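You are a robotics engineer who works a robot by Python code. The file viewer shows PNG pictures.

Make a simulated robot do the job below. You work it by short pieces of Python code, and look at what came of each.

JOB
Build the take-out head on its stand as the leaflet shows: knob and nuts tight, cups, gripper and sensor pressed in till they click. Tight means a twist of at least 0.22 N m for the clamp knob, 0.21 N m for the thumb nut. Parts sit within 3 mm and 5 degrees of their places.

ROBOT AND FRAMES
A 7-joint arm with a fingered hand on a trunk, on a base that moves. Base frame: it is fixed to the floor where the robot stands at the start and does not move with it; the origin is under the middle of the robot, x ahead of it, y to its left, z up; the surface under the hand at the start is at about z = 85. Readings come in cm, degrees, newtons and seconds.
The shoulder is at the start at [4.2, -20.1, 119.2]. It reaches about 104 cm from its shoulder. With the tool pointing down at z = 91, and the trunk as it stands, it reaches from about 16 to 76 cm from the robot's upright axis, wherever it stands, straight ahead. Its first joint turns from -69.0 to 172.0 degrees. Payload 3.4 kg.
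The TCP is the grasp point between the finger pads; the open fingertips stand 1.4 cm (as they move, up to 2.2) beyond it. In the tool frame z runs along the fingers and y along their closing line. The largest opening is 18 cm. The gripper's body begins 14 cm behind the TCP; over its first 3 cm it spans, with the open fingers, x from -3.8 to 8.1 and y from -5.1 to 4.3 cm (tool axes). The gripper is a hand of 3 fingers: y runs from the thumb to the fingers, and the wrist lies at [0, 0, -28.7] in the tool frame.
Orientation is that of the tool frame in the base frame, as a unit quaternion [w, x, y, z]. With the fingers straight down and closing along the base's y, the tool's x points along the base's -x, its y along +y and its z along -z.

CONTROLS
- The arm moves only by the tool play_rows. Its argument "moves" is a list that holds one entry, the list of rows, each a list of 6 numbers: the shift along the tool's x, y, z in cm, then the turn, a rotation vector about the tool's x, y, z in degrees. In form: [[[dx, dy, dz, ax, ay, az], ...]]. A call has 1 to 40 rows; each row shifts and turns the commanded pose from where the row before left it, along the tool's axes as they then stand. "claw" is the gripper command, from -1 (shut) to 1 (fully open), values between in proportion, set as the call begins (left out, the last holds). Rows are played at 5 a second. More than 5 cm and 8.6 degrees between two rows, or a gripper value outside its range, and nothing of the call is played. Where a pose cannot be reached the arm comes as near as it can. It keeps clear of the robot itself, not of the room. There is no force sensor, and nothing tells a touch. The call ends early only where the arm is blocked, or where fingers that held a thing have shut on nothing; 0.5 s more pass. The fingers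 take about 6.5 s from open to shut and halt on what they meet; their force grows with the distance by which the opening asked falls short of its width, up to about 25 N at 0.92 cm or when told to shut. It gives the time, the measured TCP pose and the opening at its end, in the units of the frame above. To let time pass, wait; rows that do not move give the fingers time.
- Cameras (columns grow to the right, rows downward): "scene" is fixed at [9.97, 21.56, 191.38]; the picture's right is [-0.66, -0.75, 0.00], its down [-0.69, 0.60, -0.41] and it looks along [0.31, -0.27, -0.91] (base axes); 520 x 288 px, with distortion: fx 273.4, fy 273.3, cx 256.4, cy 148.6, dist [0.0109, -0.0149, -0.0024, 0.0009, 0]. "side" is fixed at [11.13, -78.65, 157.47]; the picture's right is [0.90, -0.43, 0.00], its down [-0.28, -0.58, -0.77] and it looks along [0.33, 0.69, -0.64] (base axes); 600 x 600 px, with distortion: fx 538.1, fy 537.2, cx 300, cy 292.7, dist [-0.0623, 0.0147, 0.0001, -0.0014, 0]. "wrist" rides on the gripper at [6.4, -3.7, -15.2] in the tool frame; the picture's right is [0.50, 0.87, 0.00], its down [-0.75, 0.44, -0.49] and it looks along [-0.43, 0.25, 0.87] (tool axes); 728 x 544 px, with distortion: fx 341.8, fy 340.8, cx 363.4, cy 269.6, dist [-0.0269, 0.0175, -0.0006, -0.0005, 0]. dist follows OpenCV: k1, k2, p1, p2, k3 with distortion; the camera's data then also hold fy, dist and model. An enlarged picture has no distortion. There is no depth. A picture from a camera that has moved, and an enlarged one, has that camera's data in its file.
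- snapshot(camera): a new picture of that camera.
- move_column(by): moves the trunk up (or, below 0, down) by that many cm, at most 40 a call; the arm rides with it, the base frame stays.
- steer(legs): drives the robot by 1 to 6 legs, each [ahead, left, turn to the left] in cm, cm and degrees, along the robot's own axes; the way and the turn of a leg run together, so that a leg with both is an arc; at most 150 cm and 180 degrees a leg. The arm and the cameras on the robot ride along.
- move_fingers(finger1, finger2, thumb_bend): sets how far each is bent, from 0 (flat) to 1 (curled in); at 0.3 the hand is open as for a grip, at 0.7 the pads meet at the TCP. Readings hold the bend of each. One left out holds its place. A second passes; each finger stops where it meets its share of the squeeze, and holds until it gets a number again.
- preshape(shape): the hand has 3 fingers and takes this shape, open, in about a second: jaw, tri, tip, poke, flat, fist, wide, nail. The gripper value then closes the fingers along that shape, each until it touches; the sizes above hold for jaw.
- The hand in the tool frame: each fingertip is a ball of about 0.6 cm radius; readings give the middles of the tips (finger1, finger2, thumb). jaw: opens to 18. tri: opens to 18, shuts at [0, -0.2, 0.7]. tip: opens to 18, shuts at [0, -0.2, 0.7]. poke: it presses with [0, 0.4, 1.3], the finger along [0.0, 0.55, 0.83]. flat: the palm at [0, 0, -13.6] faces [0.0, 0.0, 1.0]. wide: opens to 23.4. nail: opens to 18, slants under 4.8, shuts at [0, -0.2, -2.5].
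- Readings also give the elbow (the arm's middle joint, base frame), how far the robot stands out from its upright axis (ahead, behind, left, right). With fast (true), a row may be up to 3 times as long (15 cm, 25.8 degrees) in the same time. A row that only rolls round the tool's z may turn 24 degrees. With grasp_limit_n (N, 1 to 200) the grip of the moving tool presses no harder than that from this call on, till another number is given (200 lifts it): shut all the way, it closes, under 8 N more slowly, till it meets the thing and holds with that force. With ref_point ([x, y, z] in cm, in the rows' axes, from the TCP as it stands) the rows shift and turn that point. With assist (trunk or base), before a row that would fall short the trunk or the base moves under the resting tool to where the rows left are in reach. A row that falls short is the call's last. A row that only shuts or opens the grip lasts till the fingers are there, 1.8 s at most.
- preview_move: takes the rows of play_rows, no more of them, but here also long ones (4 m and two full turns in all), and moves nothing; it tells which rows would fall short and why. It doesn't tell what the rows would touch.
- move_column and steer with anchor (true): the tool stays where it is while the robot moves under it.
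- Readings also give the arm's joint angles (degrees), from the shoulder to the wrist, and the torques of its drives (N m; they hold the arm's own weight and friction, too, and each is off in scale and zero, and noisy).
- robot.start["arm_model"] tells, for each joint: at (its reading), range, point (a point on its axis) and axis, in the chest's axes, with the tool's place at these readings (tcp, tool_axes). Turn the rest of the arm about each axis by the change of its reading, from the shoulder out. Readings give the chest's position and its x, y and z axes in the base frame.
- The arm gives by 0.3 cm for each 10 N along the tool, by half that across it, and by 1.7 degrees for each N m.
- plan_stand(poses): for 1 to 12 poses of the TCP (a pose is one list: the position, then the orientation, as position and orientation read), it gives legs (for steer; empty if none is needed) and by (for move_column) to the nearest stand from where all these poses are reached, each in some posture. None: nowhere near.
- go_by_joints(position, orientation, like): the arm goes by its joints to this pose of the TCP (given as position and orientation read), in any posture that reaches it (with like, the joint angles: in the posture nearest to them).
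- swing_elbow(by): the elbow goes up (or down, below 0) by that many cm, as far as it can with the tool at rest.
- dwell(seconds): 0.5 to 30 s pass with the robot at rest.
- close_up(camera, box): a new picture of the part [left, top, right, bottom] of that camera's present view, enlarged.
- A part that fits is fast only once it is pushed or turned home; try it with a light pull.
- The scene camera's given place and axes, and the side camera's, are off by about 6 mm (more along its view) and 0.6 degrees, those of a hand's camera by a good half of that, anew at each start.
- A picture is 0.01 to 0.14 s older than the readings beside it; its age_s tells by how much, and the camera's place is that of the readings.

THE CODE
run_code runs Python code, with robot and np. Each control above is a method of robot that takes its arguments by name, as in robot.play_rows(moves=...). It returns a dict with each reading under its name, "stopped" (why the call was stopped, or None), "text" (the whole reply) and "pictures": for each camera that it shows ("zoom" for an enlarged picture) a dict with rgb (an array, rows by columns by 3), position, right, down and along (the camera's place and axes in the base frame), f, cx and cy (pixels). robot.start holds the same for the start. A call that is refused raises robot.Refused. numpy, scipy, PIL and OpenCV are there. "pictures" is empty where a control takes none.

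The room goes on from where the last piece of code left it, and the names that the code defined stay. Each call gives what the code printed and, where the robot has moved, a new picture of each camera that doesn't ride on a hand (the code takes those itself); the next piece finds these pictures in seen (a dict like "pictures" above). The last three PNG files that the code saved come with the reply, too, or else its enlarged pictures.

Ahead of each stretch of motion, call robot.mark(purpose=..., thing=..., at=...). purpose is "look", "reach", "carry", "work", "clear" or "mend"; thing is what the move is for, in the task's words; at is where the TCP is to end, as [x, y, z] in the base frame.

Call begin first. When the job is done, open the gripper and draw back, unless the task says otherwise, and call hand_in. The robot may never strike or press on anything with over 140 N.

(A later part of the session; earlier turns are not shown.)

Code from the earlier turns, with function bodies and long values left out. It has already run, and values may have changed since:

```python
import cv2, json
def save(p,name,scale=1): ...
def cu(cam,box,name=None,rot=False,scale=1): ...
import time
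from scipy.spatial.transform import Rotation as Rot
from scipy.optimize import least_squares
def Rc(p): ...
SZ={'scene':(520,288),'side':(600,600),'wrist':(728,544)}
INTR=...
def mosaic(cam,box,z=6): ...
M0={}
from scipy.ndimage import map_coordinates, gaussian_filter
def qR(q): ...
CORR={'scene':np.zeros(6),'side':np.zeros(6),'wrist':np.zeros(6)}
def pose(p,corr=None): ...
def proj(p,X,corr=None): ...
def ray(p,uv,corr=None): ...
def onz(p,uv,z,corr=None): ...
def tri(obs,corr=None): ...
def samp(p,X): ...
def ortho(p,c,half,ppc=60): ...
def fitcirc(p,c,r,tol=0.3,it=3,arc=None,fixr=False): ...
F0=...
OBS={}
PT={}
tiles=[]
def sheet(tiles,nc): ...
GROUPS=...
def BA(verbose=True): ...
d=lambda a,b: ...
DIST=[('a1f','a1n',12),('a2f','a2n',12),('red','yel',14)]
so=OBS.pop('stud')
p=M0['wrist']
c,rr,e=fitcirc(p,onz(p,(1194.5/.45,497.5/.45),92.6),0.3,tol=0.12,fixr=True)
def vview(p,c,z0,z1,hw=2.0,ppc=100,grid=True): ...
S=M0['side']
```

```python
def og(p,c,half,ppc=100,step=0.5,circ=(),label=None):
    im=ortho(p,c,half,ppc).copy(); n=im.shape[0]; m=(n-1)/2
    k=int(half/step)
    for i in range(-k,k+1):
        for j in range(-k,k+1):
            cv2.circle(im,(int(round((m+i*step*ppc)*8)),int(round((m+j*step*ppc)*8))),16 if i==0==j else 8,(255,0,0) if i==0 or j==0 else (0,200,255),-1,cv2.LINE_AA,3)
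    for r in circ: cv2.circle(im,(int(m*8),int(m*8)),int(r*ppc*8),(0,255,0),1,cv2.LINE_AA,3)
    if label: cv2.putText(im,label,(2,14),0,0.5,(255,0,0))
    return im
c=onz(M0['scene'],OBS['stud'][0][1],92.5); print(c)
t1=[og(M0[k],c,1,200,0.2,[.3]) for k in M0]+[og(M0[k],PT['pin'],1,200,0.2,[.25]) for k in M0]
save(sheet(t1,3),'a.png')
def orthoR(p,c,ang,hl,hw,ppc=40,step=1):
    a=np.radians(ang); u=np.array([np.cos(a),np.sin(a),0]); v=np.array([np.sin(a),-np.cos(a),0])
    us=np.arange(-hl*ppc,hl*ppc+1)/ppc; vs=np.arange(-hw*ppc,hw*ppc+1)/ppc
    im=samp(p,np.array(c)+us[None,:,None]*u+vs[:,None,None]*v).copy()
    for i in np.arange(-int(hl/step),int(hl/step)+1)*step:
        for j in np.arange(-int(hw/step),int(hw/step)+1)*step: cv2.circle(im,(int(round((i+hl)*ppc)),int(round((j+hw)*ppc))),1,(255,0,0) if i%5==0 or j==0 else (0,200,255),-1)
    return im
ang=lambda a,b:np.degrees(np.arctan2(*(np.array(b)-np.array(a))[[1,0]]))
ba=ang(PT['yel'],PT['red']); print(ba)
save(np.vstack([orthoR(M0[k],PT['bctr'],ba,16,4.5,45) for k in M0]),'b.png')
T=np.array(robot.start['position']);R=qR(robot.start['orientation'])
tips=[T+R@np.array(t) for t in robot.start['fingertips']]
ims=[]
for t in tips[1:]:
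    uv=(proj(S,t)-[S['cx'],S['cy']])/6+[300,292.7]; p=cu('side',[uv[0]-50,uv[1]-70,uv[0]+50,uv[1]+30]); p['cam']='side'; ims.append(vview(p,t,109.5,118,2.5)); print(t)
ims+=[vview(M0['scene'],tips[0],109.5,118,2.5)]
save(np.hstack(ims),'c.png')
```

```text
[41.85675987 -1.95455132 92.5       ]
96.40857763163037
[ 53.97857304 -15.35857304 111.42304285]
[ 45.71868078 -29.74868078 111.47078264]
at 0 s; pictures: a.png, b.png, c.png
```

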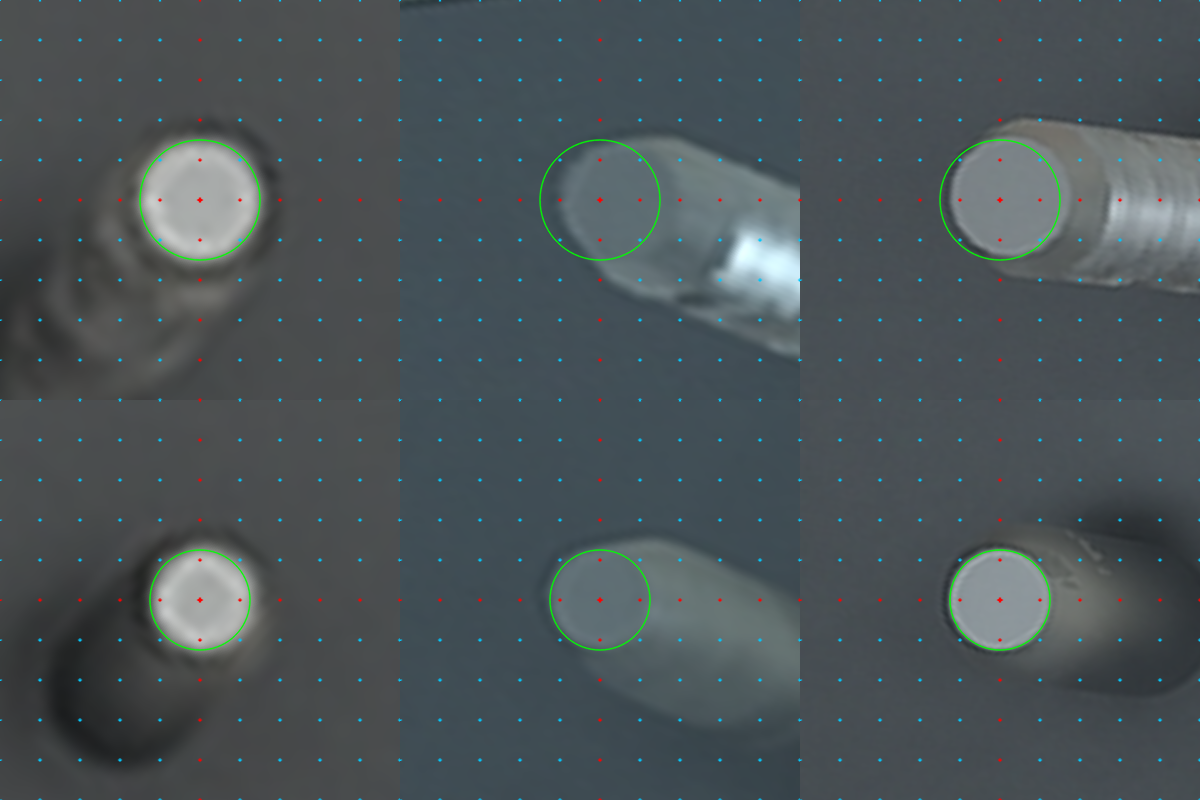

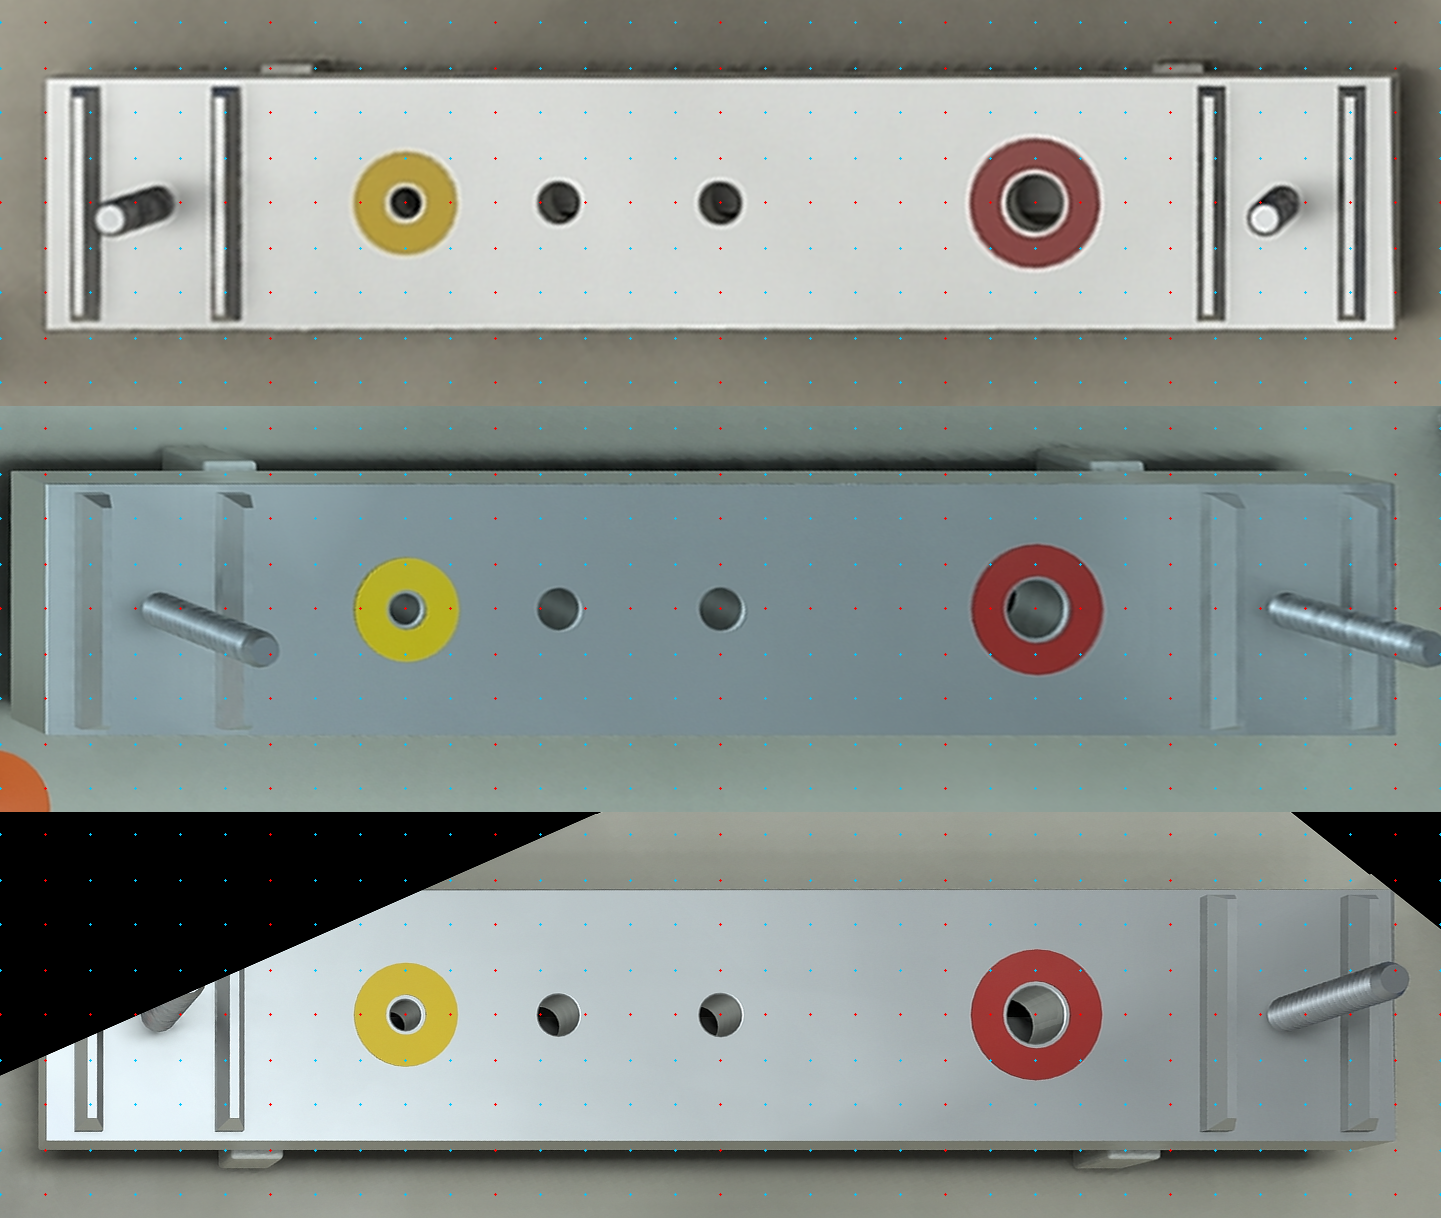

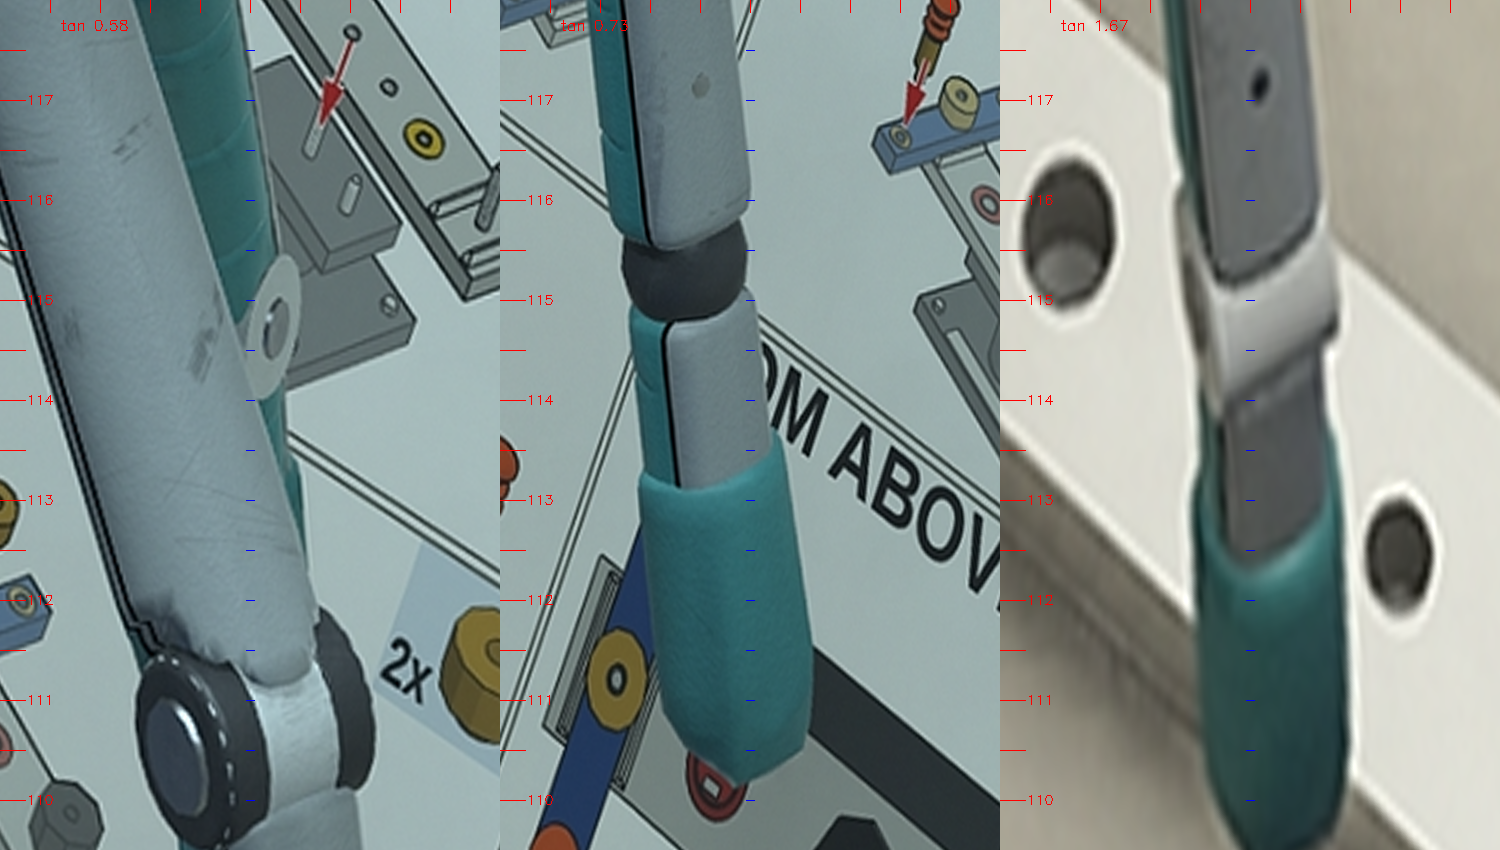

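```python
c=onz(M0['scene'],OBS['stud'][0][1],92.44)
OBS['stud']=[OBS['stud'][0],(M0['wrist'],proj(M0['wrist'],[41.857+.015,-1.9545-.053,92.5])),(M0['side'],proj(M0['side'],[41.857+.0,-1.9545-.10,92.5]))]
BA(False); print(PT['stud'],PT['pin'],d('stud','pin'),ang(PT['pin'],PT['stud']))
def Ry(psi):
    a=np.radians(psi); return np.array([[-np.sin(a),np.cos(a),0],[np.cos(a),np.sin(a),0],[0,0,-1.]])
def yaw(R): return np.degrees(np.arctan2(R[1,1],R[0,1]))
def wrap(a): return (a+180)%360-180
ST={'r':robot.start,'p':np.array(robot.start['position'],float),'R':qR(robot.start['orientation']),'psi':90.}
LOG=[]
def show(r,tag=''):
    R=qR(r['orientation']); e=np.degrees(Rot.from_matrix(R@ST['R'].T).as_rotvec())
    print(tag,'t',r['time'],'pos',r['position'],'err',(np.array(r['position'])-ST['p']).round(2),'rot err',e.round(2),'psi %.1f'%ST['psi'],'w',r['width'],'stop',r['stopped'])
    print('   q',r['joint angles'],'tq',r['joint torques'],'tips',r['fingertips'])
def rows_from(poses):
    p,R=ST['p'],ST['R']; rows=[]
    for p2,R2 in poses:
        rows.append([float(v) for v in np.r_[R.T@(p2-p),np.degrees(Rot.from_matrix(R.T@R2).as_rotvec())]]); p,R=p2,R2
    return rows
def plan(wps,v=3.5,w=8.0,blend=2.0,ease=True):
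    # wps: list of (pos, psi[, tilt rotvec deg in base]); corners rounded, eased speed
    t0=np.degrees(Rot.from_matrix(ST['R']@Ry(ST['psi']).T).as_rotvec())
    K=np.array([np.r_[ST['p'],ST['psi'],t0]]+[np.r_[w_[0],w_[1],(w_[2] if len(w_)>2 else np.zeros(3))] for w_ in wps],float)
    pts=[K[0]]
    for i in range(1,len(K)-1):
        la=np.linalg.norm(K[i,:3]-K[i-1,:3])+1e-6; lb=np.linalg.norm(K[i+1,:3]-K[i,:3])+1e-6
        A=K[i]+(K[i-1]-K[i])*min(.5,blend/la); B=K[i]+(K[i+1]-K[i])*min(.5,blend/lb)
        for s in np.linspace(0,1,9): pts.append((1-s)**2*A+2*s*(1-s)*K[i]+s*s*B)
    pts=np.array(pts+[K[-1]]); dd=np.diff(pts,axis=0)
    cost=np.r_[0,np.cumsum(np.maximum(np.linalg.norm(dd[:,:3],axis=1)/v,np.linalg.norm(dd[:,3:],axis=1)/w)+1e-9)]
    L=cost[-1]; n=max(1,int(np.ceil(L)))
    while True:
        sp=np.minimum(1,np.minimum(np.arange(n)+1,n-np.arange(n))/3) if ease else np.ones(n)
        if sp.sum()>=L-1e-6: break
        n+=1
    s=np.cumsum(sp)/sp.sum()*L
    Q=np.stack([np.interp(s,cost,pts[:,j]) for j in range(7)],1)
    return [(q[:3],Rot.from_rotvec(np.radians(q[4:])).as_matrix()@Ry(q[3])) for q in Q],Q[:,3]
def play(poses,psis,tag='',quiet=False,**kw):
    for i in range(0,len(poses),40):
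        ch=poses[i:i+40]
        r=robot.play_rows(moves=[rows_from(ch)],**kw)
        ST.update(r=r,p=ch[-1][0].copy(),R=ch[-1][1].copy(),psi=float(psis[i+len(ch)-1])); LOG.append((tag,dict(ST)))
        if not quiet: show(r,tag)
        if r['stopped']: print(r['text']); raise RuntimeError('stopped')
    return r
def go(wps,tag='',v=3.5,w=8.0,blend=2.0,ease=True,**kw):
    return play(*plan(wps,v,w,blend,ease),tag=tag,**kw)
def prev(wps,**kw):
    poses,_=plan(wps,**kw); r=robot.preview_move(moves=[rows_from(poses)[:40]]); print(len(poses),r['text']); return r
def hold(n=1,tag='',**kw): return play([(ST['p'],ST['R'])]*n,[ST['psi']]*n,tag=tag,**kw)
cl=lambda w:float(w/9-1)
psi=ba+90; gp=PT['bctr']+Ry(psi)[:,1]*1.13; print(gp)
r=prev([([gp[0],gp[1],96],psi),([gp[0],gp[1],87.5],psi)]); print(r.keys())
```

```text
scene [-0.19  0.25 -0.58] [-0.38 -0.06 -0.21]
side [-0.29 -0.18 -0.2 ] [ 0.23 -0.01  0.26]
wrist [-0.2  -0.03  0.2 ] [ 0.28  0.19 -0.06]
[41.85282645 -1.94803529 92.44968487] [42.25476934 -5.51141068 91.22830906] 3.586 96.43566714630273
[24.83209601 -3.84596519 87.01258586]
17 would fall short: row 14, 15, 17 (row 14: joint 1, 2 at its end (1 is at the shoulder); short by 3.1 cm and 5.0 degrees; another posture of the arm reaches the last pose; with assist the robot looks for a place from which the rows are in reach)
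fingertips at the last pose, as now bent (base frame): [[20.9, -12.5, 86.9], [19.0, 4.0, 86.8], [34.2, -2.7, 86.9]]
dict_keys(['stopped', 'text', 'would fall short', 'fingertips at the last pose, as now bent (base frame)', 'pictures'])
at 0 s; pictures: scene, side
```

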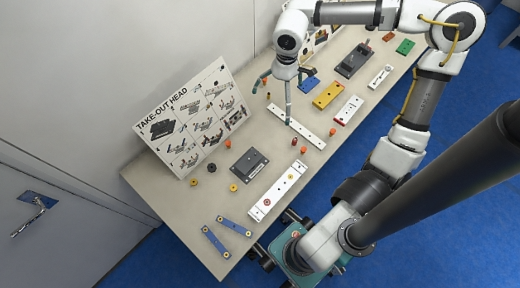

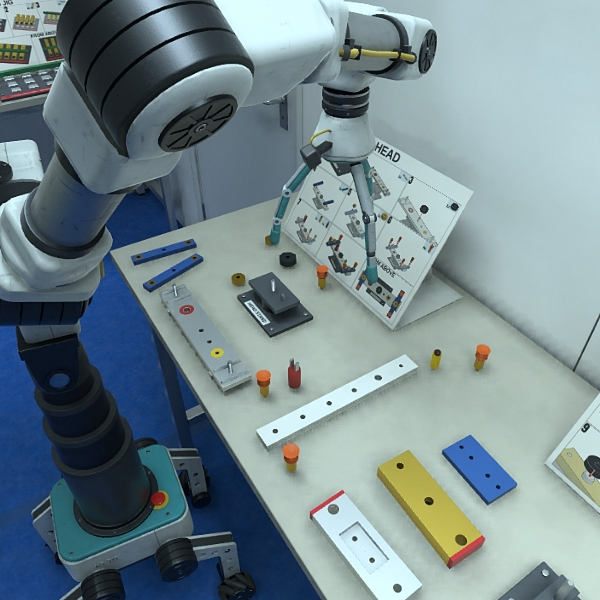

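```python
AM=robot.start['arm_model']; Q0=np.array(AM['at']); RNG=np.array(AM['range']); AP=np.array(AM['point']); AX=np.array(AM['axis']); AX/=np.linalg.norm(AX,axis=1)[:,None]
def rodr(a,t):
    K=np.array([[0,-a[2],a[1]],[a[2],0,-a[0]],[-a[1],a[0],0]]); return np.eye(3)+np.sin(t)*K+(1-np.cos(t))*K@K
def fk(q,cp,cR):
    R=cR.copy(); t=np.array(cp,float); P=[];A=[]
    for i in range(7):
        P.append(t+R@AP[i]); A.append(R@AX[i])
        Ri=rodr(AX[i],np.radians(q[i]-Q0[i])); t=t+R@(AP[i]-Ri@AP[i]); R=R@Ri
    p=t+R@np.array(AM['tcp']); P=np.array(P);A=np.array(A)
    J=np.vstack([np.cross(A,p-P).T,A.T])
    return p,R@np.array(AM['tool_axes']).T,J,P
cp0=np.array(robot.start['chest position']); cR0=np.array(robot.start['chest axes']).T
p,R,J,P=fk(Q0,cp0,cR0); print(p,R.round(3),P.round(1))
MID=RNG.mean(1); HW=(RNG[:,1]-RNG[:,0])/2
def ik6(pt,q,cp,cR,it=60):
    q=q.copy()
    for k in range(it):
        p,R,J,P=fk(q,cp,cR)
        e=np.r_[(pt-p)/30,np.cross(R[:,2],[0,0,-1])[:2]]; Jm=np.vstack([J[:3]/30,J[3:5]])[:,:6]
        Ji=Jm.T@np.linalg.inv(Jm@Jm.T+1e-3*np.eye(5))
        mg=(HW-abs(q-MID))[:6]; g=-np.sign(q-MID)[:6]*np.exp(-(mg-mg.min())/8)*0.08*(k<it-8)
        dq=Ji@e+(np.eye(6)-Ji@Jm)@g; dq*=min(1,0.2/(abs(dq).max()+1e-9)); q[:6]+=np.degrees(dq)
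    return q,np.linalg.norm(e)*30,P
TG={'beam':(24.8,-3.8,87.5),'stand':(41.9,-1.9,93),'standup':(41.9,-1.9,104),'knob':(50.8,10.7,87),'a1':(26.6,18.5,86.5),'a2':(26.7,27.1,86.5),'a2up':(26.7,27.1,96),'nutA':(38.4,9.3,87),'nutB':(50.7,19.8,87),'c3':(29.2,-37.2,88),'c2':(31.2,-22,88),'c2up':(31.2,-22,102),'c4':(68.2,-33.6,88),'hLn':(34.5,9.8,100),'hRn':(37.3,-15,100)}
t=time.time()
for dx,dy,dz in [(0,0,0),(0,0,10),(0,0,20),(-10,0,0),(-10,0,12),(-10,0,22),(0,15,12),(0,15,22),(-8,15,12),(-8,15,22),(-8,25,22),(-14,15,20),(-8,10,22)]:
    cp=cp0+[dx,dy,dz]; qs,_,_=ik6(np.array(TG['stand']),Q0,cp,cR0); out={}
    for n,pt in TG.items():
        q,e,P=ik6(np.array(pt),qs,cp,cR0); mg=(HW-abs(q-MID))[:6]; out[n]=f"{int(mg.min())}/j{mg.argmin()+1}" if e<0.3 else 'X'
    print((dx,dy,dz),qs.round(0),out)
print(time.time()-t)
```

```text
[ 45.462561 -19.592448 112.443377] [[-1.     0.     0.002]
 [ 0.     1.    -0.003]
 [-0.002 -0.003 -1.   ]] [[  4.3 -12.5 119.2]
 [  4.3 -20.  119.2]
 [  7.5 -26.9 127.9]
 [ 18.1 -41.7 148. ]
 [ 29.1 -37.4 147.4]
 [ 45.4 -19.5 141.2]
 [ 45.4 -19.5 135.7]]
(0, 0, 0) [-61. 152.  64. 111. -73.  70. 122.] {'beam': '-8/j2', 'stand': '-4/j2', 'standup': '-2/j2', 'knob': '-23/j2', 'a1': '-38/j2', 'a2': '-50/j2', 'a2up': '-49/j2', 'nutA': '-21/j2', 'nutB': '-36/j2', 'c3': '12/j4', 'c2': '7/j4', 'c2up': '10/j4', 'c4': '2/j2', 'hLn': '-20/j2', 'hRn': '16/j2'}
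(0, 0, 10) [-69. 156.  58. 110. -83.  62. 122.] {'beam': '-13/j2', 'stand': '-8/j2', 'standup': '-4/j2', 'knob': '-26/j2', 'a1': '-39/j2', 'a2': '-50/j2', 'a2up': '-50/j2', 'nutA': '-23/j2', 'nutB': '-38/j2', 'c3': '16/j4', 'c2': '11/j4', 'c2up': '7/j4', 'c4': '-5/j1', 'hLn': '-22/j2', 'hRn': '12/j2'}
(0, 0, 20) [-77. 160.  51. 104. -90.  53. 122.] {'beam': '-19/j1', 'stand': '-13/j2', 'standup': '-7/j2', 'knob': '-30/j2', 'a1': '-40/j2', 'a2': '-50/j2', 'a2up': '-50/j2', 'nutA': '-27/j2', 'nutB': '-41/j2', 'c3': '16/j1', 'c2': '-2/j1', 'c2up': '9/j4', 'c4': '-17/j1', 'hLn': '-24/j2', 'hRn': '6/j2'}
(-10, 0, 0) [-63. 156.  62.  93. -70.  72. 122.] {'beam': '-4/j2', 'stand': '-7/j2', 'standup': '-6/j2', 'knob': '-29/j2', 'a1': '-34/j2', 'a2': '-46/j2', 'a2up': '-46/j2', 'nutA': '-21/j2', 'nutB': '-43/j2', 'c3': '27/j4', 'c2': '18/j2', 'c2up': '23/j2', 'c4': 'X', 'hLn': '-20/j2', 'hRn': '10/j2'}
(-10, 0, 12) [-72. 159.  56.  91. -76.  61. 122.] {'beam': '-10/j2', 'stand': '-11/j2', 'standup': '-7/j2', 'knob': '-32/j2', 'a1': '-35/j2', 'a2': '-47/j2', 'a2up': '-46/j2', 'nutA': '-24/j2', 'nutB': '-46/j2', 'c3': '23/j1', 'c2': '7/j1', 'c2up': '19/j2', 'c4': 'X', 'hLn': '-21/j2', 'hRn': '7/j2'}
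(-10, 0, 22) [-80. 163.  49.  85. -79.  52. 122.] {'beam': '-17/j1', 'stand': '-16/j2', 'standup': '-11/j2', 'knob': '-37/j2', 'a1': '-38/j2', 'a2': '-49/j2', 'a2up': '-47/j2', 'nutA': '-29/j2', 'nutB': '-54/j2', 'c3': '4/j1', 'c2': '-4/j1', 'c2up': '12/j1', 'c4': 'X', 'hLn': '-23/j2', 'hRn': '1/j2'}
(0, 15, 12) [-58. 139.  38. 116. -83.  52. 122.] {'beam': '2/j1', 'stand': '7/j2', 'standup': '13/j2', 'knob': '-11/j2', 'a1': '-22/j2', 'a2': '-31/j2', 'a2up': '-30/j2', 'nutA': '-8/j2', 'nutB': '-20/j2', 'c3': '23/j6', 'c2': '20/j4', 'c2up': '15/j4', 'c4': '-12/j1', 'hLn': '-1/j2', 'hRn': '19/j4'}
(0, 15, 22) [-68. 147.  32. 110. -90.  41. 122.] {'beam': '-11/j1', 'stand': '-2/j1', 'standup': '8/j2', 'knob': '-17/j2', 'a1': '-26/j2', 'a2': '-34/j2', 'a2up': '-32/j2', 'nutA': '-15/j1', 'nutB': '-25/j2', 'c3': '44/j4', 'c2': '8/j1', 'c2up': '18/j4', 'c4': '-32/j1', 'hLn': '-7/j2', 'hRn': '20/j1'}
(-8, 15, 12) [-61. 143.  39. 102. -74.  53. 122.] {'beam': '5/j1', 'stand': '3/j2', 'standup': '9/j2', 'knob': '-15/j2', 'a1': '-19/j2', 'a2': '-28/j2', 'a2up': '-26/j2', 'nutA': '-8/j2', 'nutB': '-24/j2', 'c3': '34/j6', 'c2': '23/j1', 'c2up': '27/j4', 'c4': 'X', 'hLn': '-2/j2', 'hRn': '24/j2'}
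(-8, 15, 22) [-70. 150.  33.  96. -76.  41. 122.] {'beam': '-7/j1', 'stand': '-4/j1', 'standup': '4/j2', 'knob': '-20/j2', 'a1': '-24/j2', 'a2': '-32/j2', 'a2up': '-28/j2', 'nutA': '-15/j1', 'nutB': '-29/j2', 'c3': '14/j1', 'c2': '4/j1', 'c2up': '30/j4', 'c4': 'X', 'hLn': '-7/j2', 'hRn': '14/j1'}
(-8, 25, 22) [-65. 142.  22.  95. -69.  37. 122.] {'beam': '0/j1', 'stand': '1/j1', 'standup': '12/j1', 'knob': '-14/j1', 'a1': '-16/j1', 'a2': '-22/j2', 'a2up': '-17/j2', 'nutA': '-9/j1', 'nutB': '-19/j2', 'c3': '13/j1', 'c2': '9/j1', 'c2up': '39/j4', 'c4': 'X', 'hLn': '3/j2', 'hRn': '21/j1'}
(-14, 15, 20) [-71. 151.  35.  86. -67.  46. 122.] {'beam': '-4/j1', 'stand': '-4/j1', 'standup': '1/j2', 'knob': '-23/j2', 'a1': '-22/j2', 'a2': '-30/j2', 'a2up': '-27/j2', 'nutA': '-15/j2', 'nutB': '-33/j2', 'c3': '9/j1', 'c2': '4/j1', 'c2up': '24/j1', 'c4': 'X', 'hLn': '-7/j2', 'hRn': '11/j1'}
(-8, 10, 22) [-73. 154.  39.  94. -78.  45. 122.] {'beam': '-10/j1', 'stand': '-7/j1', 'standup': '0/j2', 'knob': '-25/j2', 'a1': '-28/j2', 'a2': '-37/j2', 'a2up': '-34/j2', 'nutA': '-19/j2', 'nutB': '-34/j2', 'c3': '11/j1', 'c2': '1/j1', 'c2up': '24/j1', 'c4': 'X', 'hLn': '-12/j2', 'hRn': '10/j1'}
3.1271679401397705
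at 0 s; pictures: none, as the robot has not moved
```

```python
rng=np.random.default_rng(0)
def allsol(pt,cp,cR,n=14):
    sols=[]
    for k in range(n):
        q,e,P=ik6(np.array(pt),MID+HW*rng.uniform(-.7,.7,7),cp,cR,it=70); mg=(HW-abs(q-MID))[:6]
        if e<0.3 and mg.min()>0 and all(abs(q-s[1])[:6].max()>25 for s in sols): sols.append((mg.min(),q,P[3]))
    return sorted(sols,key=lambda s:-s[0])
for dz in [0,12,22]:
    print('dz',dz)
    for n,pt in TG.items():
        print('  ',n,[(int(m),q[:6].round(0).astype(int).tolist(),el.round(0).astype(int).tolist()) for m,q,el in allsol(pt,cp0+[0,0,dz],cR0)][:3])
```

```text
dz 0
   beam [(5, [89, 30, -91, 138, -96, 91], [39, -37, 116])]
   stand [(32, [111, 30, -107, 111, -79, 78], [38, -37, 129]), (11, [126, 27, -117, 133, 105, -64], [35, -35, 137]), (11, [92, 33, -83, 133, 93, -95], [38, -38, 118])]
   standup [(33, [125, 30, -107, 108, -64, 82], [35, -37, 136]), (15, [115, 33, -87, 128, 113, -90], [36, -38, 132])]
   knob [(33, [102, 11, -104, 105, 95, -76], [42, -24, 124]), (32, [101, 10, -104, 82, -82, 78], [43, -23, 123])]
   a1 [(17, [95, -5, -97, 105, -91, 83], [42, -13, 120]), (16, [96, -4, -98, 128, 87, -83], [42, -14, 120])]
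   a2 [(8, [90, -15, -94, 112, 85, -89], [41, -7, 116]), (6, [92, -17, -94, 90, -92, 87], [40, -6, 117])]
   a2up [(7, [119, -15, -93, 112, 109, -73], [37, -7, 134]), (6, [109, -16, -93, 90, -75, 83], [39, -6, 128]), (2, [138, -21, -115, 93, -42, 56], [30, -4, 143])]
   nutA [(35, [103, 12, -104, 105, -85, 76], [42, -25, 124]), (17, [100, 15, -101, 127, 89, -79], [42, -27, 122])]
   nutB [(21, [95, -1, -96, 92, 91, -84], [43, -16, 119]), (19, [96, -3, -98, 68, -85, 83], [42, -15, 120])]
   c3 [(12, [77, 100, -79, 131, -92, 83], [1, -58, 121]), (12, [115, 101, -113, 131, -94, 91], [0, -58, 116]), (12, [-41, 75, 48, 131, -97, 98], [0, -58, 112])]
   c2 [(7, [116, 70, -119, 137, -91, 79], [20, -55, 124]), (7, [-42, 119, 34, 137, -87, 65], [21, -53, 131]), (7, [81, 72, -80, 137, -95, 91], [19, -56, 116])]
   c2up [(10, [98, 69, -72, 133, -74, 104], [21, -55, 121]), (9, [-15, 120, 31, 134, -64, 76], [14, -52, 138])]
   c4 [(34, [102, 45, -106, 80, 97, -80], [34, -45, 122]), (32, [100, 43, -106, 56, -80, 82], [34, -44, 121]), (11, [116, -12, 131, 78, 58, 63], [40, -15, 132])]
   hLn [(35, [121, 12, -102, 109, -67, 77], [39, -25, 136]), (14, [117, 14, -91, 129, 110, -80], [39, -26, 134])]
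   hRn [(19, [121, 54, -105, 124, -73, 87], [27, -49, 130]), (15, [-40, 131, 52, 125, -67, 74], [25, -47, 137])]
dz 12
   beam [(11, [78, 31, -102, 133, -115, 85], [37, -37, 121])]
   stand [(34, [95, 30, -105, 109, -94, 76], [39, -36, 131]), (13, [83, 33, -96, 131, 75, -87], [38, -38, 124])]
   standup [(32, [110, 30, -106, 111, -80, 78], [38, -37, 140]), (10, [98, 33, -91, 133, 93, -89], [38, -39, 133])]
   knob [(33, [86, 10, -104, 100, 79, -76], [42, -24, 125]), (31, [85, 9, -101, 77, -96, 76], [42, -23, 125]), (7, [54, 6, -69, 98, 50, -107], [34, -21, 107])]
   a1 [(20, [78, -3, -107, 122, 67, -85], [41, -15, 119]), (14, [91, -9, -112, 100, -97, 70], [42, -11, 128])]
   a2 [(9, [70, -13, -102, 107, 66, -91], [38, -8, 116]), (8, [69, -15, -94, 86, -114, 91], [37, -7, 116])]
   a2up [(8, [86, -15, -96, 112, 81, -89], [40, -7, 126]), (6, [89, -17, -96, 89, -95, 86], [40, -6, 128])]
   nutA [(35, [86, 12, -104, 100, -101, 76], [42, -25, 125]), (22, [84, 14, -107, 122, 71, -79], [42, -27, 123])]
   nutB [(20, [80, -2, -98, 86, 76, -82], [41, -15, 121]), (18, [81, -4, -96, 63, -100, 80], [41, -14, 122])]
   c3 [(17, [72, 94, -95, 126, -105, 68], [4, -59, 131]), (17, [-33, 70, 23, 127, -112, 87], [-1, -57, 120]), (11, [114, -11, 135, 126, -82, -46], [41, -15, 142])]
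   c2 [(12, [83, 68, -104, 132, -110, 75], [21, -55, 127]), (11, [26, 62, -39, 132, -118, 97], [14, -53, 114])]
   c2up [(7, [121, 69, -120, 137, -88, 80], [19, -55, 137]), (7, [67, 70, -60, 137, -94, 99], [19, -55, 125])]
   c4 [(40, [86, 43, -100, 75, 88, -74], [34, -44, 127]), (40, [85, 41, -98, 51, -86, 75], [35, -43, 126]), (31, [74, 40, -72, 51, -105, 84], [34, -43, 121])]
   hLn [(33, [104, 11, -104, 110, -84, 76], [42, -24, 137]), (12, [95, 14, -95, 132, 87, -86], [42, -26, 132])]
   hRn [(18, [111, 52, -114, 126, -88, 75], [29, -49, 138]), (18, [89, 55, -89, 126, -94, 90], [29, -50, 129])]
dz 22
   beam [(20, [68, 31, -108, 124, -127, 79], [35, -37, 125]), (6, [19, 32, -76, 137, 23, -108], [14, -38, 108]), (5, [48, 36, -104, 139, 35, -93], [26, -40, 117])]
   stand [(40, [81, 29, -104, 103, -106, 74], [38, -36, 133]), (20, [66, 32, -95, 124, 60, -87], [34, -38, 125])]
   standup [(34, [96, 30, -106, 109, -93, 76], [39, -36, 142]), (12, [79, 33, -90, 131, 75, -92], [37, -38, 132])]
   knob [(31, [72, 9, -102, 91, 67, -76], [40, -23, 126]), (30, [72, 7, -97, 69, -107, 74], [40, -22, 126]), (10, [37, -2, -57, 85, 27, -104], [26, -16, 110])]
   a1 [(22, [62, 0, -110, 112, 53, -86], [36, -17, 120]), (1, [13, -7, -73, 105, 7, -114], [11, -12, 104])]
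   a2 [(11, [56, -12, -105, 97, 52, -90], [33, -9, 117]), (9, [54, -13, -91, 79, -130, 90], [32, -8, 117])]
   a2up [(9, [69, -13, -102, 106, 65, -92], [37, -8, 125]), (8, [61, -14, -87, 86, -123, 98], [35, -8, 121])]
   nutA [(34, [72, 12, -102, 92, -113, 75], [39, -25, 126]), (31, [69, 14, -107, 112, 58, -79], [38, -27, 124]), (1, [3, -21, -19, 107, 158, 111], [6, -5, 106])]
   nutB [(18, [62, -5, -91, 76, 58, -84], [37, -14, 121]), (16, [64, -6, -82, 55, -121, 82], [37, -13, 122])]
   c3 [(26, [46, 86, -81, 117, -114, 57], [9, -58, 137]), (26, [-22, 73, -4, 118, -119, 72], [2, -57, 129]), (9, [-53, 110, -6, 135, 40, -40], [17, -56, 146])]
   c2 [(21, [70, 63, -105, 122, -121, 67], [22, -53, 132]), (21, [44, 64, -74, 123, -124, 77], [17, -53, 127]), (20, [16, 58, -40, 124, -130, 88], [11, -52, 120])]
   c2up [(10, [-50, 129, 27, 134, -97, 51], [27, -49, 154]), (10, [97, 69, -112, 134, -104, 75], [21, -55, 141]), (9, [47, 68, -57, 134, -110, 93], [17, -55, 130])]
   c4 [(46, [74, 38, -94, 65, 82, -69], [35, -41, 130]), (37, [72, 35, -86, 39, -94, 70], [35, -40, 129]), (18, [48, 9, -5, 54, 10, -97], [33, -26, 116])]
   hLn [(33, [90, 10, -104, 106, -99, 77], [42, -24, 137]), (15, [85, 13, -105, 128, 73, -82], [42, -26, 135]), (8, [123, -9, -138, 107, -66, 35], [39, -12, 157])]
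   hRn [(21, [84, 53, -99, 122, -104, 79], [29, -49, 136]), (18, [55, 52, -64, 123, -113, 97], [25, -49, 126]), (1, [61, 55, -81, 143, 64, -93], [25, -50, 128])]
at 0 s; pictures: none, as the robot has not moved
```

```python
def ikfull(pt,psi,q,cp,cR):
    q,e,P=ik6(np.array(pt,float),np.array(q,float),cp,cR); p,R,J,P=fk(q,cp,cR); q[6]=wrap(q[6]+(yaw(R)-psi)); return q
cp=cp0+[0,0,20]
for ps in [186.4,6.4]:
    g=PT['bctr']+Ry(ps)[:,1]*1.13
    q1=ikfull([g[0],g[1],101],ps,[80,30,-105,125,-115,80,0],cp,cR0); print(ps,q1.round(0),yaw(fk(q1,cp,cR0)[1]), ikfull([41,-2,93],ps,q1,cp,cR0).round(0))
    for s in np.linspace(0,1,11):
        p,R,J,P=fk(Q0+s*(q1-Q0),cp,cR0); print('   ',p.round(0),R[:,2].round(2),P[3].round(0))
```

```text
186.4 [  90.   29. -105.  136. -104.   81.  102.] -173.59961965101292 [  84.   29. -104.  106. -104.   74.   74.]
    [ 45. -20. 132.] [ 0. -0. -1.] [ 18. -42. 168.]
    [ 44. -29. 131.] [ 0.04  0.03 -1.  ] [ 12. -48. 165.]
    [ 41. -35. 127.] [ 0.04  0.11 -0.99] [  7. -53. 159.]
    [ 38. -35. 121.] [ 0.02  0.22 -0.98] [  5. -57. 152.]
    [ 36. -32. 115.] [-0.02  0.32 -0.95] [  6. -58. 144.]
    [ 35. -25. 110.] [-0.08  0.39 -0.92] [  9. -58. 137.]
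    [ 33. -17. 108.] [-0.14  0.42 -0.9 ] [ 14. -56. 131.]
    [ 31. -10. 106.] [-0.19  0.38 -0.91] [ 21. -53. 129.]
    [ 28.  -5. 104.] [-0.19  0.29 -0.94] [ 28. -48. 129.]
    [ 26.  -3. 103.] [-0.13  0.15 -0.98] [ 35. -42. 131.]
    [ 25.  -4. 101.] [-0. -0. -1.] [ 39. -36. 136.]
6.4 [  91.   30. -105.  133. -103.   80.  -82.] 6.400141149608868 [  84.   29. -104.  106. -104.   74. -106.]
    [ 45. -20. 132.] [ 0. -0. -1.] [ 18. -42. 168.]
    [ 44. -29. 131.] [ 0.04  0.04 -1.  ] [ 12. -48. 165.]
    [ 41. -35. 127.] [ 0.05  0.12 -0.99] [  7. -53. 159.]
    [ 39. -36. 121.] [ 0.04  0.22 -0.98] [  5. -57. 152.]
    [ 37. -32. 116.] [ 0.    0.32 -0.95] [  5. -58. 144.]
    [ 36. -26. 111.] [-0.05  0.4  -0.92] [  9. -58. 137.]
    [ 35. -18. 108.] [-0.12  0.43 -0.9 ] [ 14. -57. 132.]
    [ 33. -11. 106.] [-0.17  0.39 -0.9 ] [ 21. -53. 129.]
    [ 30.  -5. 105.] [-0.18  0.3  -0.94] [ 28. -49. 129.]
    [ 28.  -3. 103.] [-0.13  0.16 -0.98] [ 34. -43. 132.]
    [ 27.  -4. 101.] [-0.  0. -1.] [ 39. -36. 137.]
at 0 s; pictures: none, as the robot has not moved
```

```python
def quat(R): x,y,z,w=Rot.from_matrix(R).as_quat(); return [float(w),float(x),float(y),float(z)]
def L(v): return [float(round(x,3)) for x in v]
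psi=186.42; gp=PT['bctr']+Ry(psi)[:,1]*1.13
robot.mark(purpose='reach',thing='beam of the take-out head',at=L([gp[0],gp[1],87.3]))
r=robot.move_column(by=20); print(r['text'])
r=robot.go_by_joints(position=L([gp[0],gp[1],99]),orientation=quat(Ry(psi)),like=[88,29,-106,135,-106,80,102]); print(r['text'])
ST.update(r=r,p=np.array([gp[0],gp[1],99]),R=Ry(psi),psi=psi); show(r)
save(robot.snapshot(camera='wrist')['pictures']['wrist'],'a.png')
```

```text
time: 3.0
position: [45.59, -20.22, 132.13]
orientation: [0.001, 0.0, 1.0, 0.0]
width: 17.97
shape: jaw
bend: [0.3, 0.3, 0.3]
fingertips: [[8.27, 4.8, 0.7], [-8.26, 4.78, 0.71], [0.0, -9.61, 0.65]]
joint angles: [-21.4, 147.1, 24.2, 102.3, -40.2, 73.1, 118.4]
joint torques: [15.83, 7.12, 5.38, -4.65, 0.95, -0.02, 0.08]
elbow: [16.5, -39.97, 168.87]
trunk travel left (down, up): [-49.9, 4.3]
robot x, y, heading: [-0.19, -0.11, 0.1]
stands out: [54.9, 25.5, 23.7, 48.9]
chest position: [0.42, -0.48, 139.32]
chest axes: [[1.0, 0.0, -0.0034], [0.0, 1.0, 0.0041], [0.0034, -0.0041, 1.0]]
Traceback (most recent call last):
  File "code18", line 7, in <module>
    r=robot.go_by_joints(position=L([gp[0],gp[1],99]),orientation=quat(Ry(psi)),like=[88,29,-106,135,-106,80,102]); print(r['text'])
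Refused: it found no way there; nothing moved
at 3 s; pictures: scene, side
```

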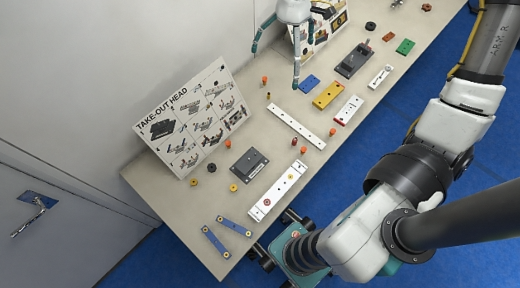

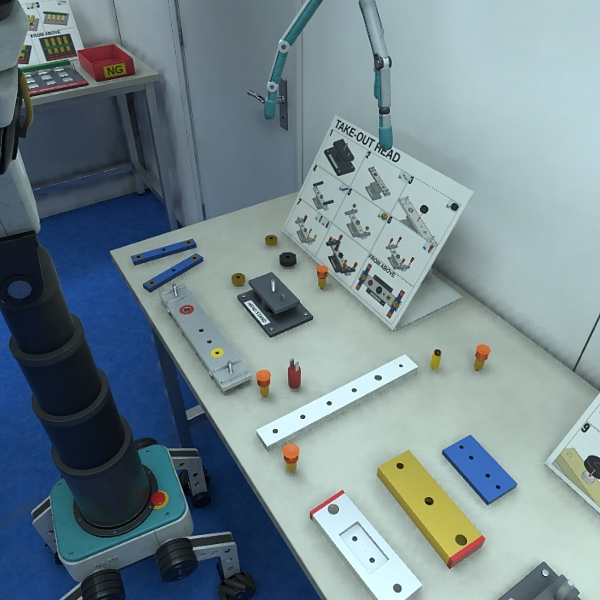

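```python
ST.update(r=r,p=np.array(r['position'],float),R=qR(r['orientation']),psi=90.)
RAD={'yel':1.15,'red':1.45,'bpin':.475,'bctr':.475,'w1':.35,'w2':.65,'w3':.45,'w4':.45,'w5':.45,'w6':.45,'b1':.33,'b2':.36,'b3':.36,'b4':.33,'nutA':.425,'nutB':.425,'knob':.425,'stud':.3,'pin':.25,'a1f':.9,'a1n':.9,'a2f':.9,'a2n':.9,'a1c':.47,'a2c':.47,'c1':1.25,'c2':1.25,'c3':1.25,'c4':1.25,'y1':.54,'y2':.64,'y3':.79,'v1':.8,'v2':.55}
def rawuv(p,X):
    o,R=pose(p); v=(np.asarray(X,float)-o)@R; fx,fy,cx,cy,k=INTR[p['cam']]
    if v[2]<=0: return np.array([-1e4,-1e4])
    x,y=v[:2]/v[2]; r2=x*x+y*y; s=1+k[0]*r2+k[1]*r2*r2
    return np.array([cx+fx*x*s,cy+fy*y*s])
def snap(cam):
    p=robot.snapshot(camera=cam)['pictures'][cam]; p['cam']=cam; return p
def zoomat(cam,X,z=6,base=None):
    base=base or (M0[cam] if cam!='wrist' else snap(cam)); W,H=SZ[cam]; uv=rawuv(base,X); w,h=W/z,H/z
    x=np.clip(uv[0]-w/2,0,W-w); y=np.clip(uv[1]-h/2,0,H-h)
    p=cu(cam,[x,y,x+w,y+h]); p['cam']=cam; return p
def inside(p,X,r):
    uv=proj(p,np.array(X)+np.array([[r,0,0],[-r,0,0],[0,r,0],[0,-r,0]])*1.5); h,w=p['rgb'].shape[:2]
    return (uv>2).all() and (uv[:,0]<w-3).all() and (uv[:,1]<h-3).all()
def findcirc(p,c,r,search=0.6):
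    # coarse search of a level circle of known radius, then a fine fit
    ppc=max(30,25/r); half=r+search+0.2; im=ortho(p,c,half,ppc).astype(np.float32); n=im.shape[0]
    im=cv2.GaussianBlur(im,(0,0),1.0); gx=cv2.Sobel(im,cv2.CV_32F,1,0); gy=cv2.Sobel(im,cv2.CV_32F,0,1)
    k=int(search*ppc); m=n//2; acc=np.zeros((2*k+1,2*k+1))
    for th in np.linspace(0,2*np.pi,72,endpoint=False):
        dx=int(round(r*ppc*np.cos(th))); dy=int(round(r*ppc*np.sin(th))); sl=(slice(m+dy-k,m+dy+k+1),slice(m+dx-k,m+dx+k+1))
        acc+=np.sqrt(np.linalg.norm(gx[sl]*np.cos(th)+gy[sl]*np.sin(th),axis=-1))
    i,j=np.unravel_index(acc.argmax(),acc.shape); off=m-(n-1)/2
    c2=np.array(c,float)-[(i-k+off)/ppc,(j-k+off)/ppc,0]
    return fitcirc(p,c2,r,tol=0.12)
def observe(names,add=True,search=0.6,z=5):
    base=snap('wrist'); W,H=SZ['wrist']; zs=[]; got={}
    for n in names:
        uv=rawuv(base,PT[n])
        if not(8<uv[0]<W-8 and 8<uv[1]<H-8): continue
        col=base['rgb'][int(uv[1])-2:int(uv[1])+3,int(uv[0])-2:int(uv[0])+3].reshape(-1,3).mean(0)
        p=next((q for q in zs if inside(q,PT[n],RAD[n]+.2)),None)
        if p is None: p=zoomat('wrist',PT[n],z,base); zs.append(p)
        if not inside(p,PT[n],RAD[n]*.8): continue
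        c,rr,e=findcirc(p,PT[n],RAD[n],search)
        ok=e<0.006 and abs(rr/RAD[n]-1)<0.04
        if ok:
            q={k:v for k,v in p.items() if k!='rgb'}; q['view']=ST['r']['time']; got[n]=(q,proj(p,c),c)
            if add: OBS[n].append((q,proj(p,c)))
    print('seen',{n:(g[2]-PT[n])[:2].round(2).tolist() for n,g in got.items()}); return got
g=observe(list(RAD))
def chest(): return np.array(ST['r']['chest position']),np.array(ST['r']['chest axes']).T
cp,cR=chest(); qn=np.array(r['joint angles'])
def ikplain(pt,psi,q,cp,cR):
    q=np.array(q,float)
    for k in range(60):
        p,R,J,P=fk(q,cp,cR); e=np.r_[(pt-p)/30,Rot.from_matrix(Ry(psi)@R.T).as_rotvec()]; J[:3]/=30
        dq=J.T@np.linalg.solve(J@J.T+1e-3*np.eye(6),e); q+=np.degrees(dq*min(1,0.2/(abs(dq).max()+1e-9)))
    return q
for pt in [(24.8,-3.8,99),(24.8,-3.8,96),(28,-8,100),(28,-12,102)]:
  for like in [[88,29,-106,135,-106,80,102],[110,28,-120,130,-90,65,102],[70,30,-90,135,-120,95,102]]:
    pt=np.array(pt,float); q1=ikplain(pt,psi,like,cp,cR); ps=np.array([fk(qn+s*(q1-qn),cp,cR)[0] for s in np.linspace(0,1,41)])
    u=(ps[-1]-ps[0]);u/=np.linalg.norm(u); dv=ps-ps[0]; print(pt,q1.round(0),np.linalg.norm(dv-np.outer(dv@u,u),axis=1).max().round(1),ps[:,2].min().round(1))
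```

```text
seen {'yel': [-0.06, -0.07], 'red': [-0.07, -0.06], 'bpin': [-0.06, -0.07], 'bctr': [-0.06, -0.07], 'w1': [-0.02, -0.06], 'w2': [-0.02, -0.06], 'w3': [-0.03, -0.06], 'w4': [-0.03, -0.07], 'w5': [-0.04, -0.07], 'b1': [-0.0, -0.08], 'b2': [0.0, -0.08], 'b3': [0.0, -0.08], 'b4': [0.0, -0.09], 'nutA': [-0.07, -0.03], 'nutB': [-0.07, -0.01], 'knob': [-0.06, -0.02], 'stud': [-0.06, -0.03], 'pin': [-0.06, -0.04], 'a1n': [-0.08, -0.05], 'a2n': [-0.09, -0.05], 'a2c': [-0.1, -0.05], 'c1': [-0.06, -0.03], 'c2': [-0.06, -0.06], 'c4': [0.01, -0.05], 'y1': [-0.02, -0.08]}
[24.8 -3.8 99. ] [  86.   29. -108.  132. -106.   78.   98.] 22.8 99.0
[24.8 -3.8 99. ] [ 103.   21. -124.  132. -101.   61.  103.] 20.9 99.0
[24.8 -3.8 99. ] [  69.   33.  -91.  132. -111.   93.   92.] 24.4 99.0
[24.8 -3.8 96. ] [  83.   29. -110.  130. -110.   76.   98.] 23.9 96.0
[24.8 -3.8 96. ] [  99.   20. -126.  130. -105.   60.  105.] 22.0 96.0
[24.8 -3.8 96. ] [  67.   33.  -94.  130. -115.   90.   91.] 25.5 96.0
[ 28.  -8. 100.] [  89.   39. -108.  131. -103.   76.   87.] 22.9 100.0
[ 28.  -8. 100.] [ 105.   32. -126.  131.  -99.   61.   91.] 21.5 100.0
[ 28.  -8. 100.] [  72.   42.  -90.  132. -108.   90.   83.] 24.0 100.0
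[ 28. -12. 102.] [  92.   48. -109.  135. -101.   77.   81.] 22.3 102.0
[ 28. -12. 102.] [ 109.   41. -128.  134.  -97.   62.   84.] 21.4 102.0
[ 28. -12. 102.] [  74.   50.  -89.  135. -105.   89.   78.] 22.8 102.0
at 3 s; pictures: 108_zoom.png, 109_zoom.png, 110_zoom.png
```

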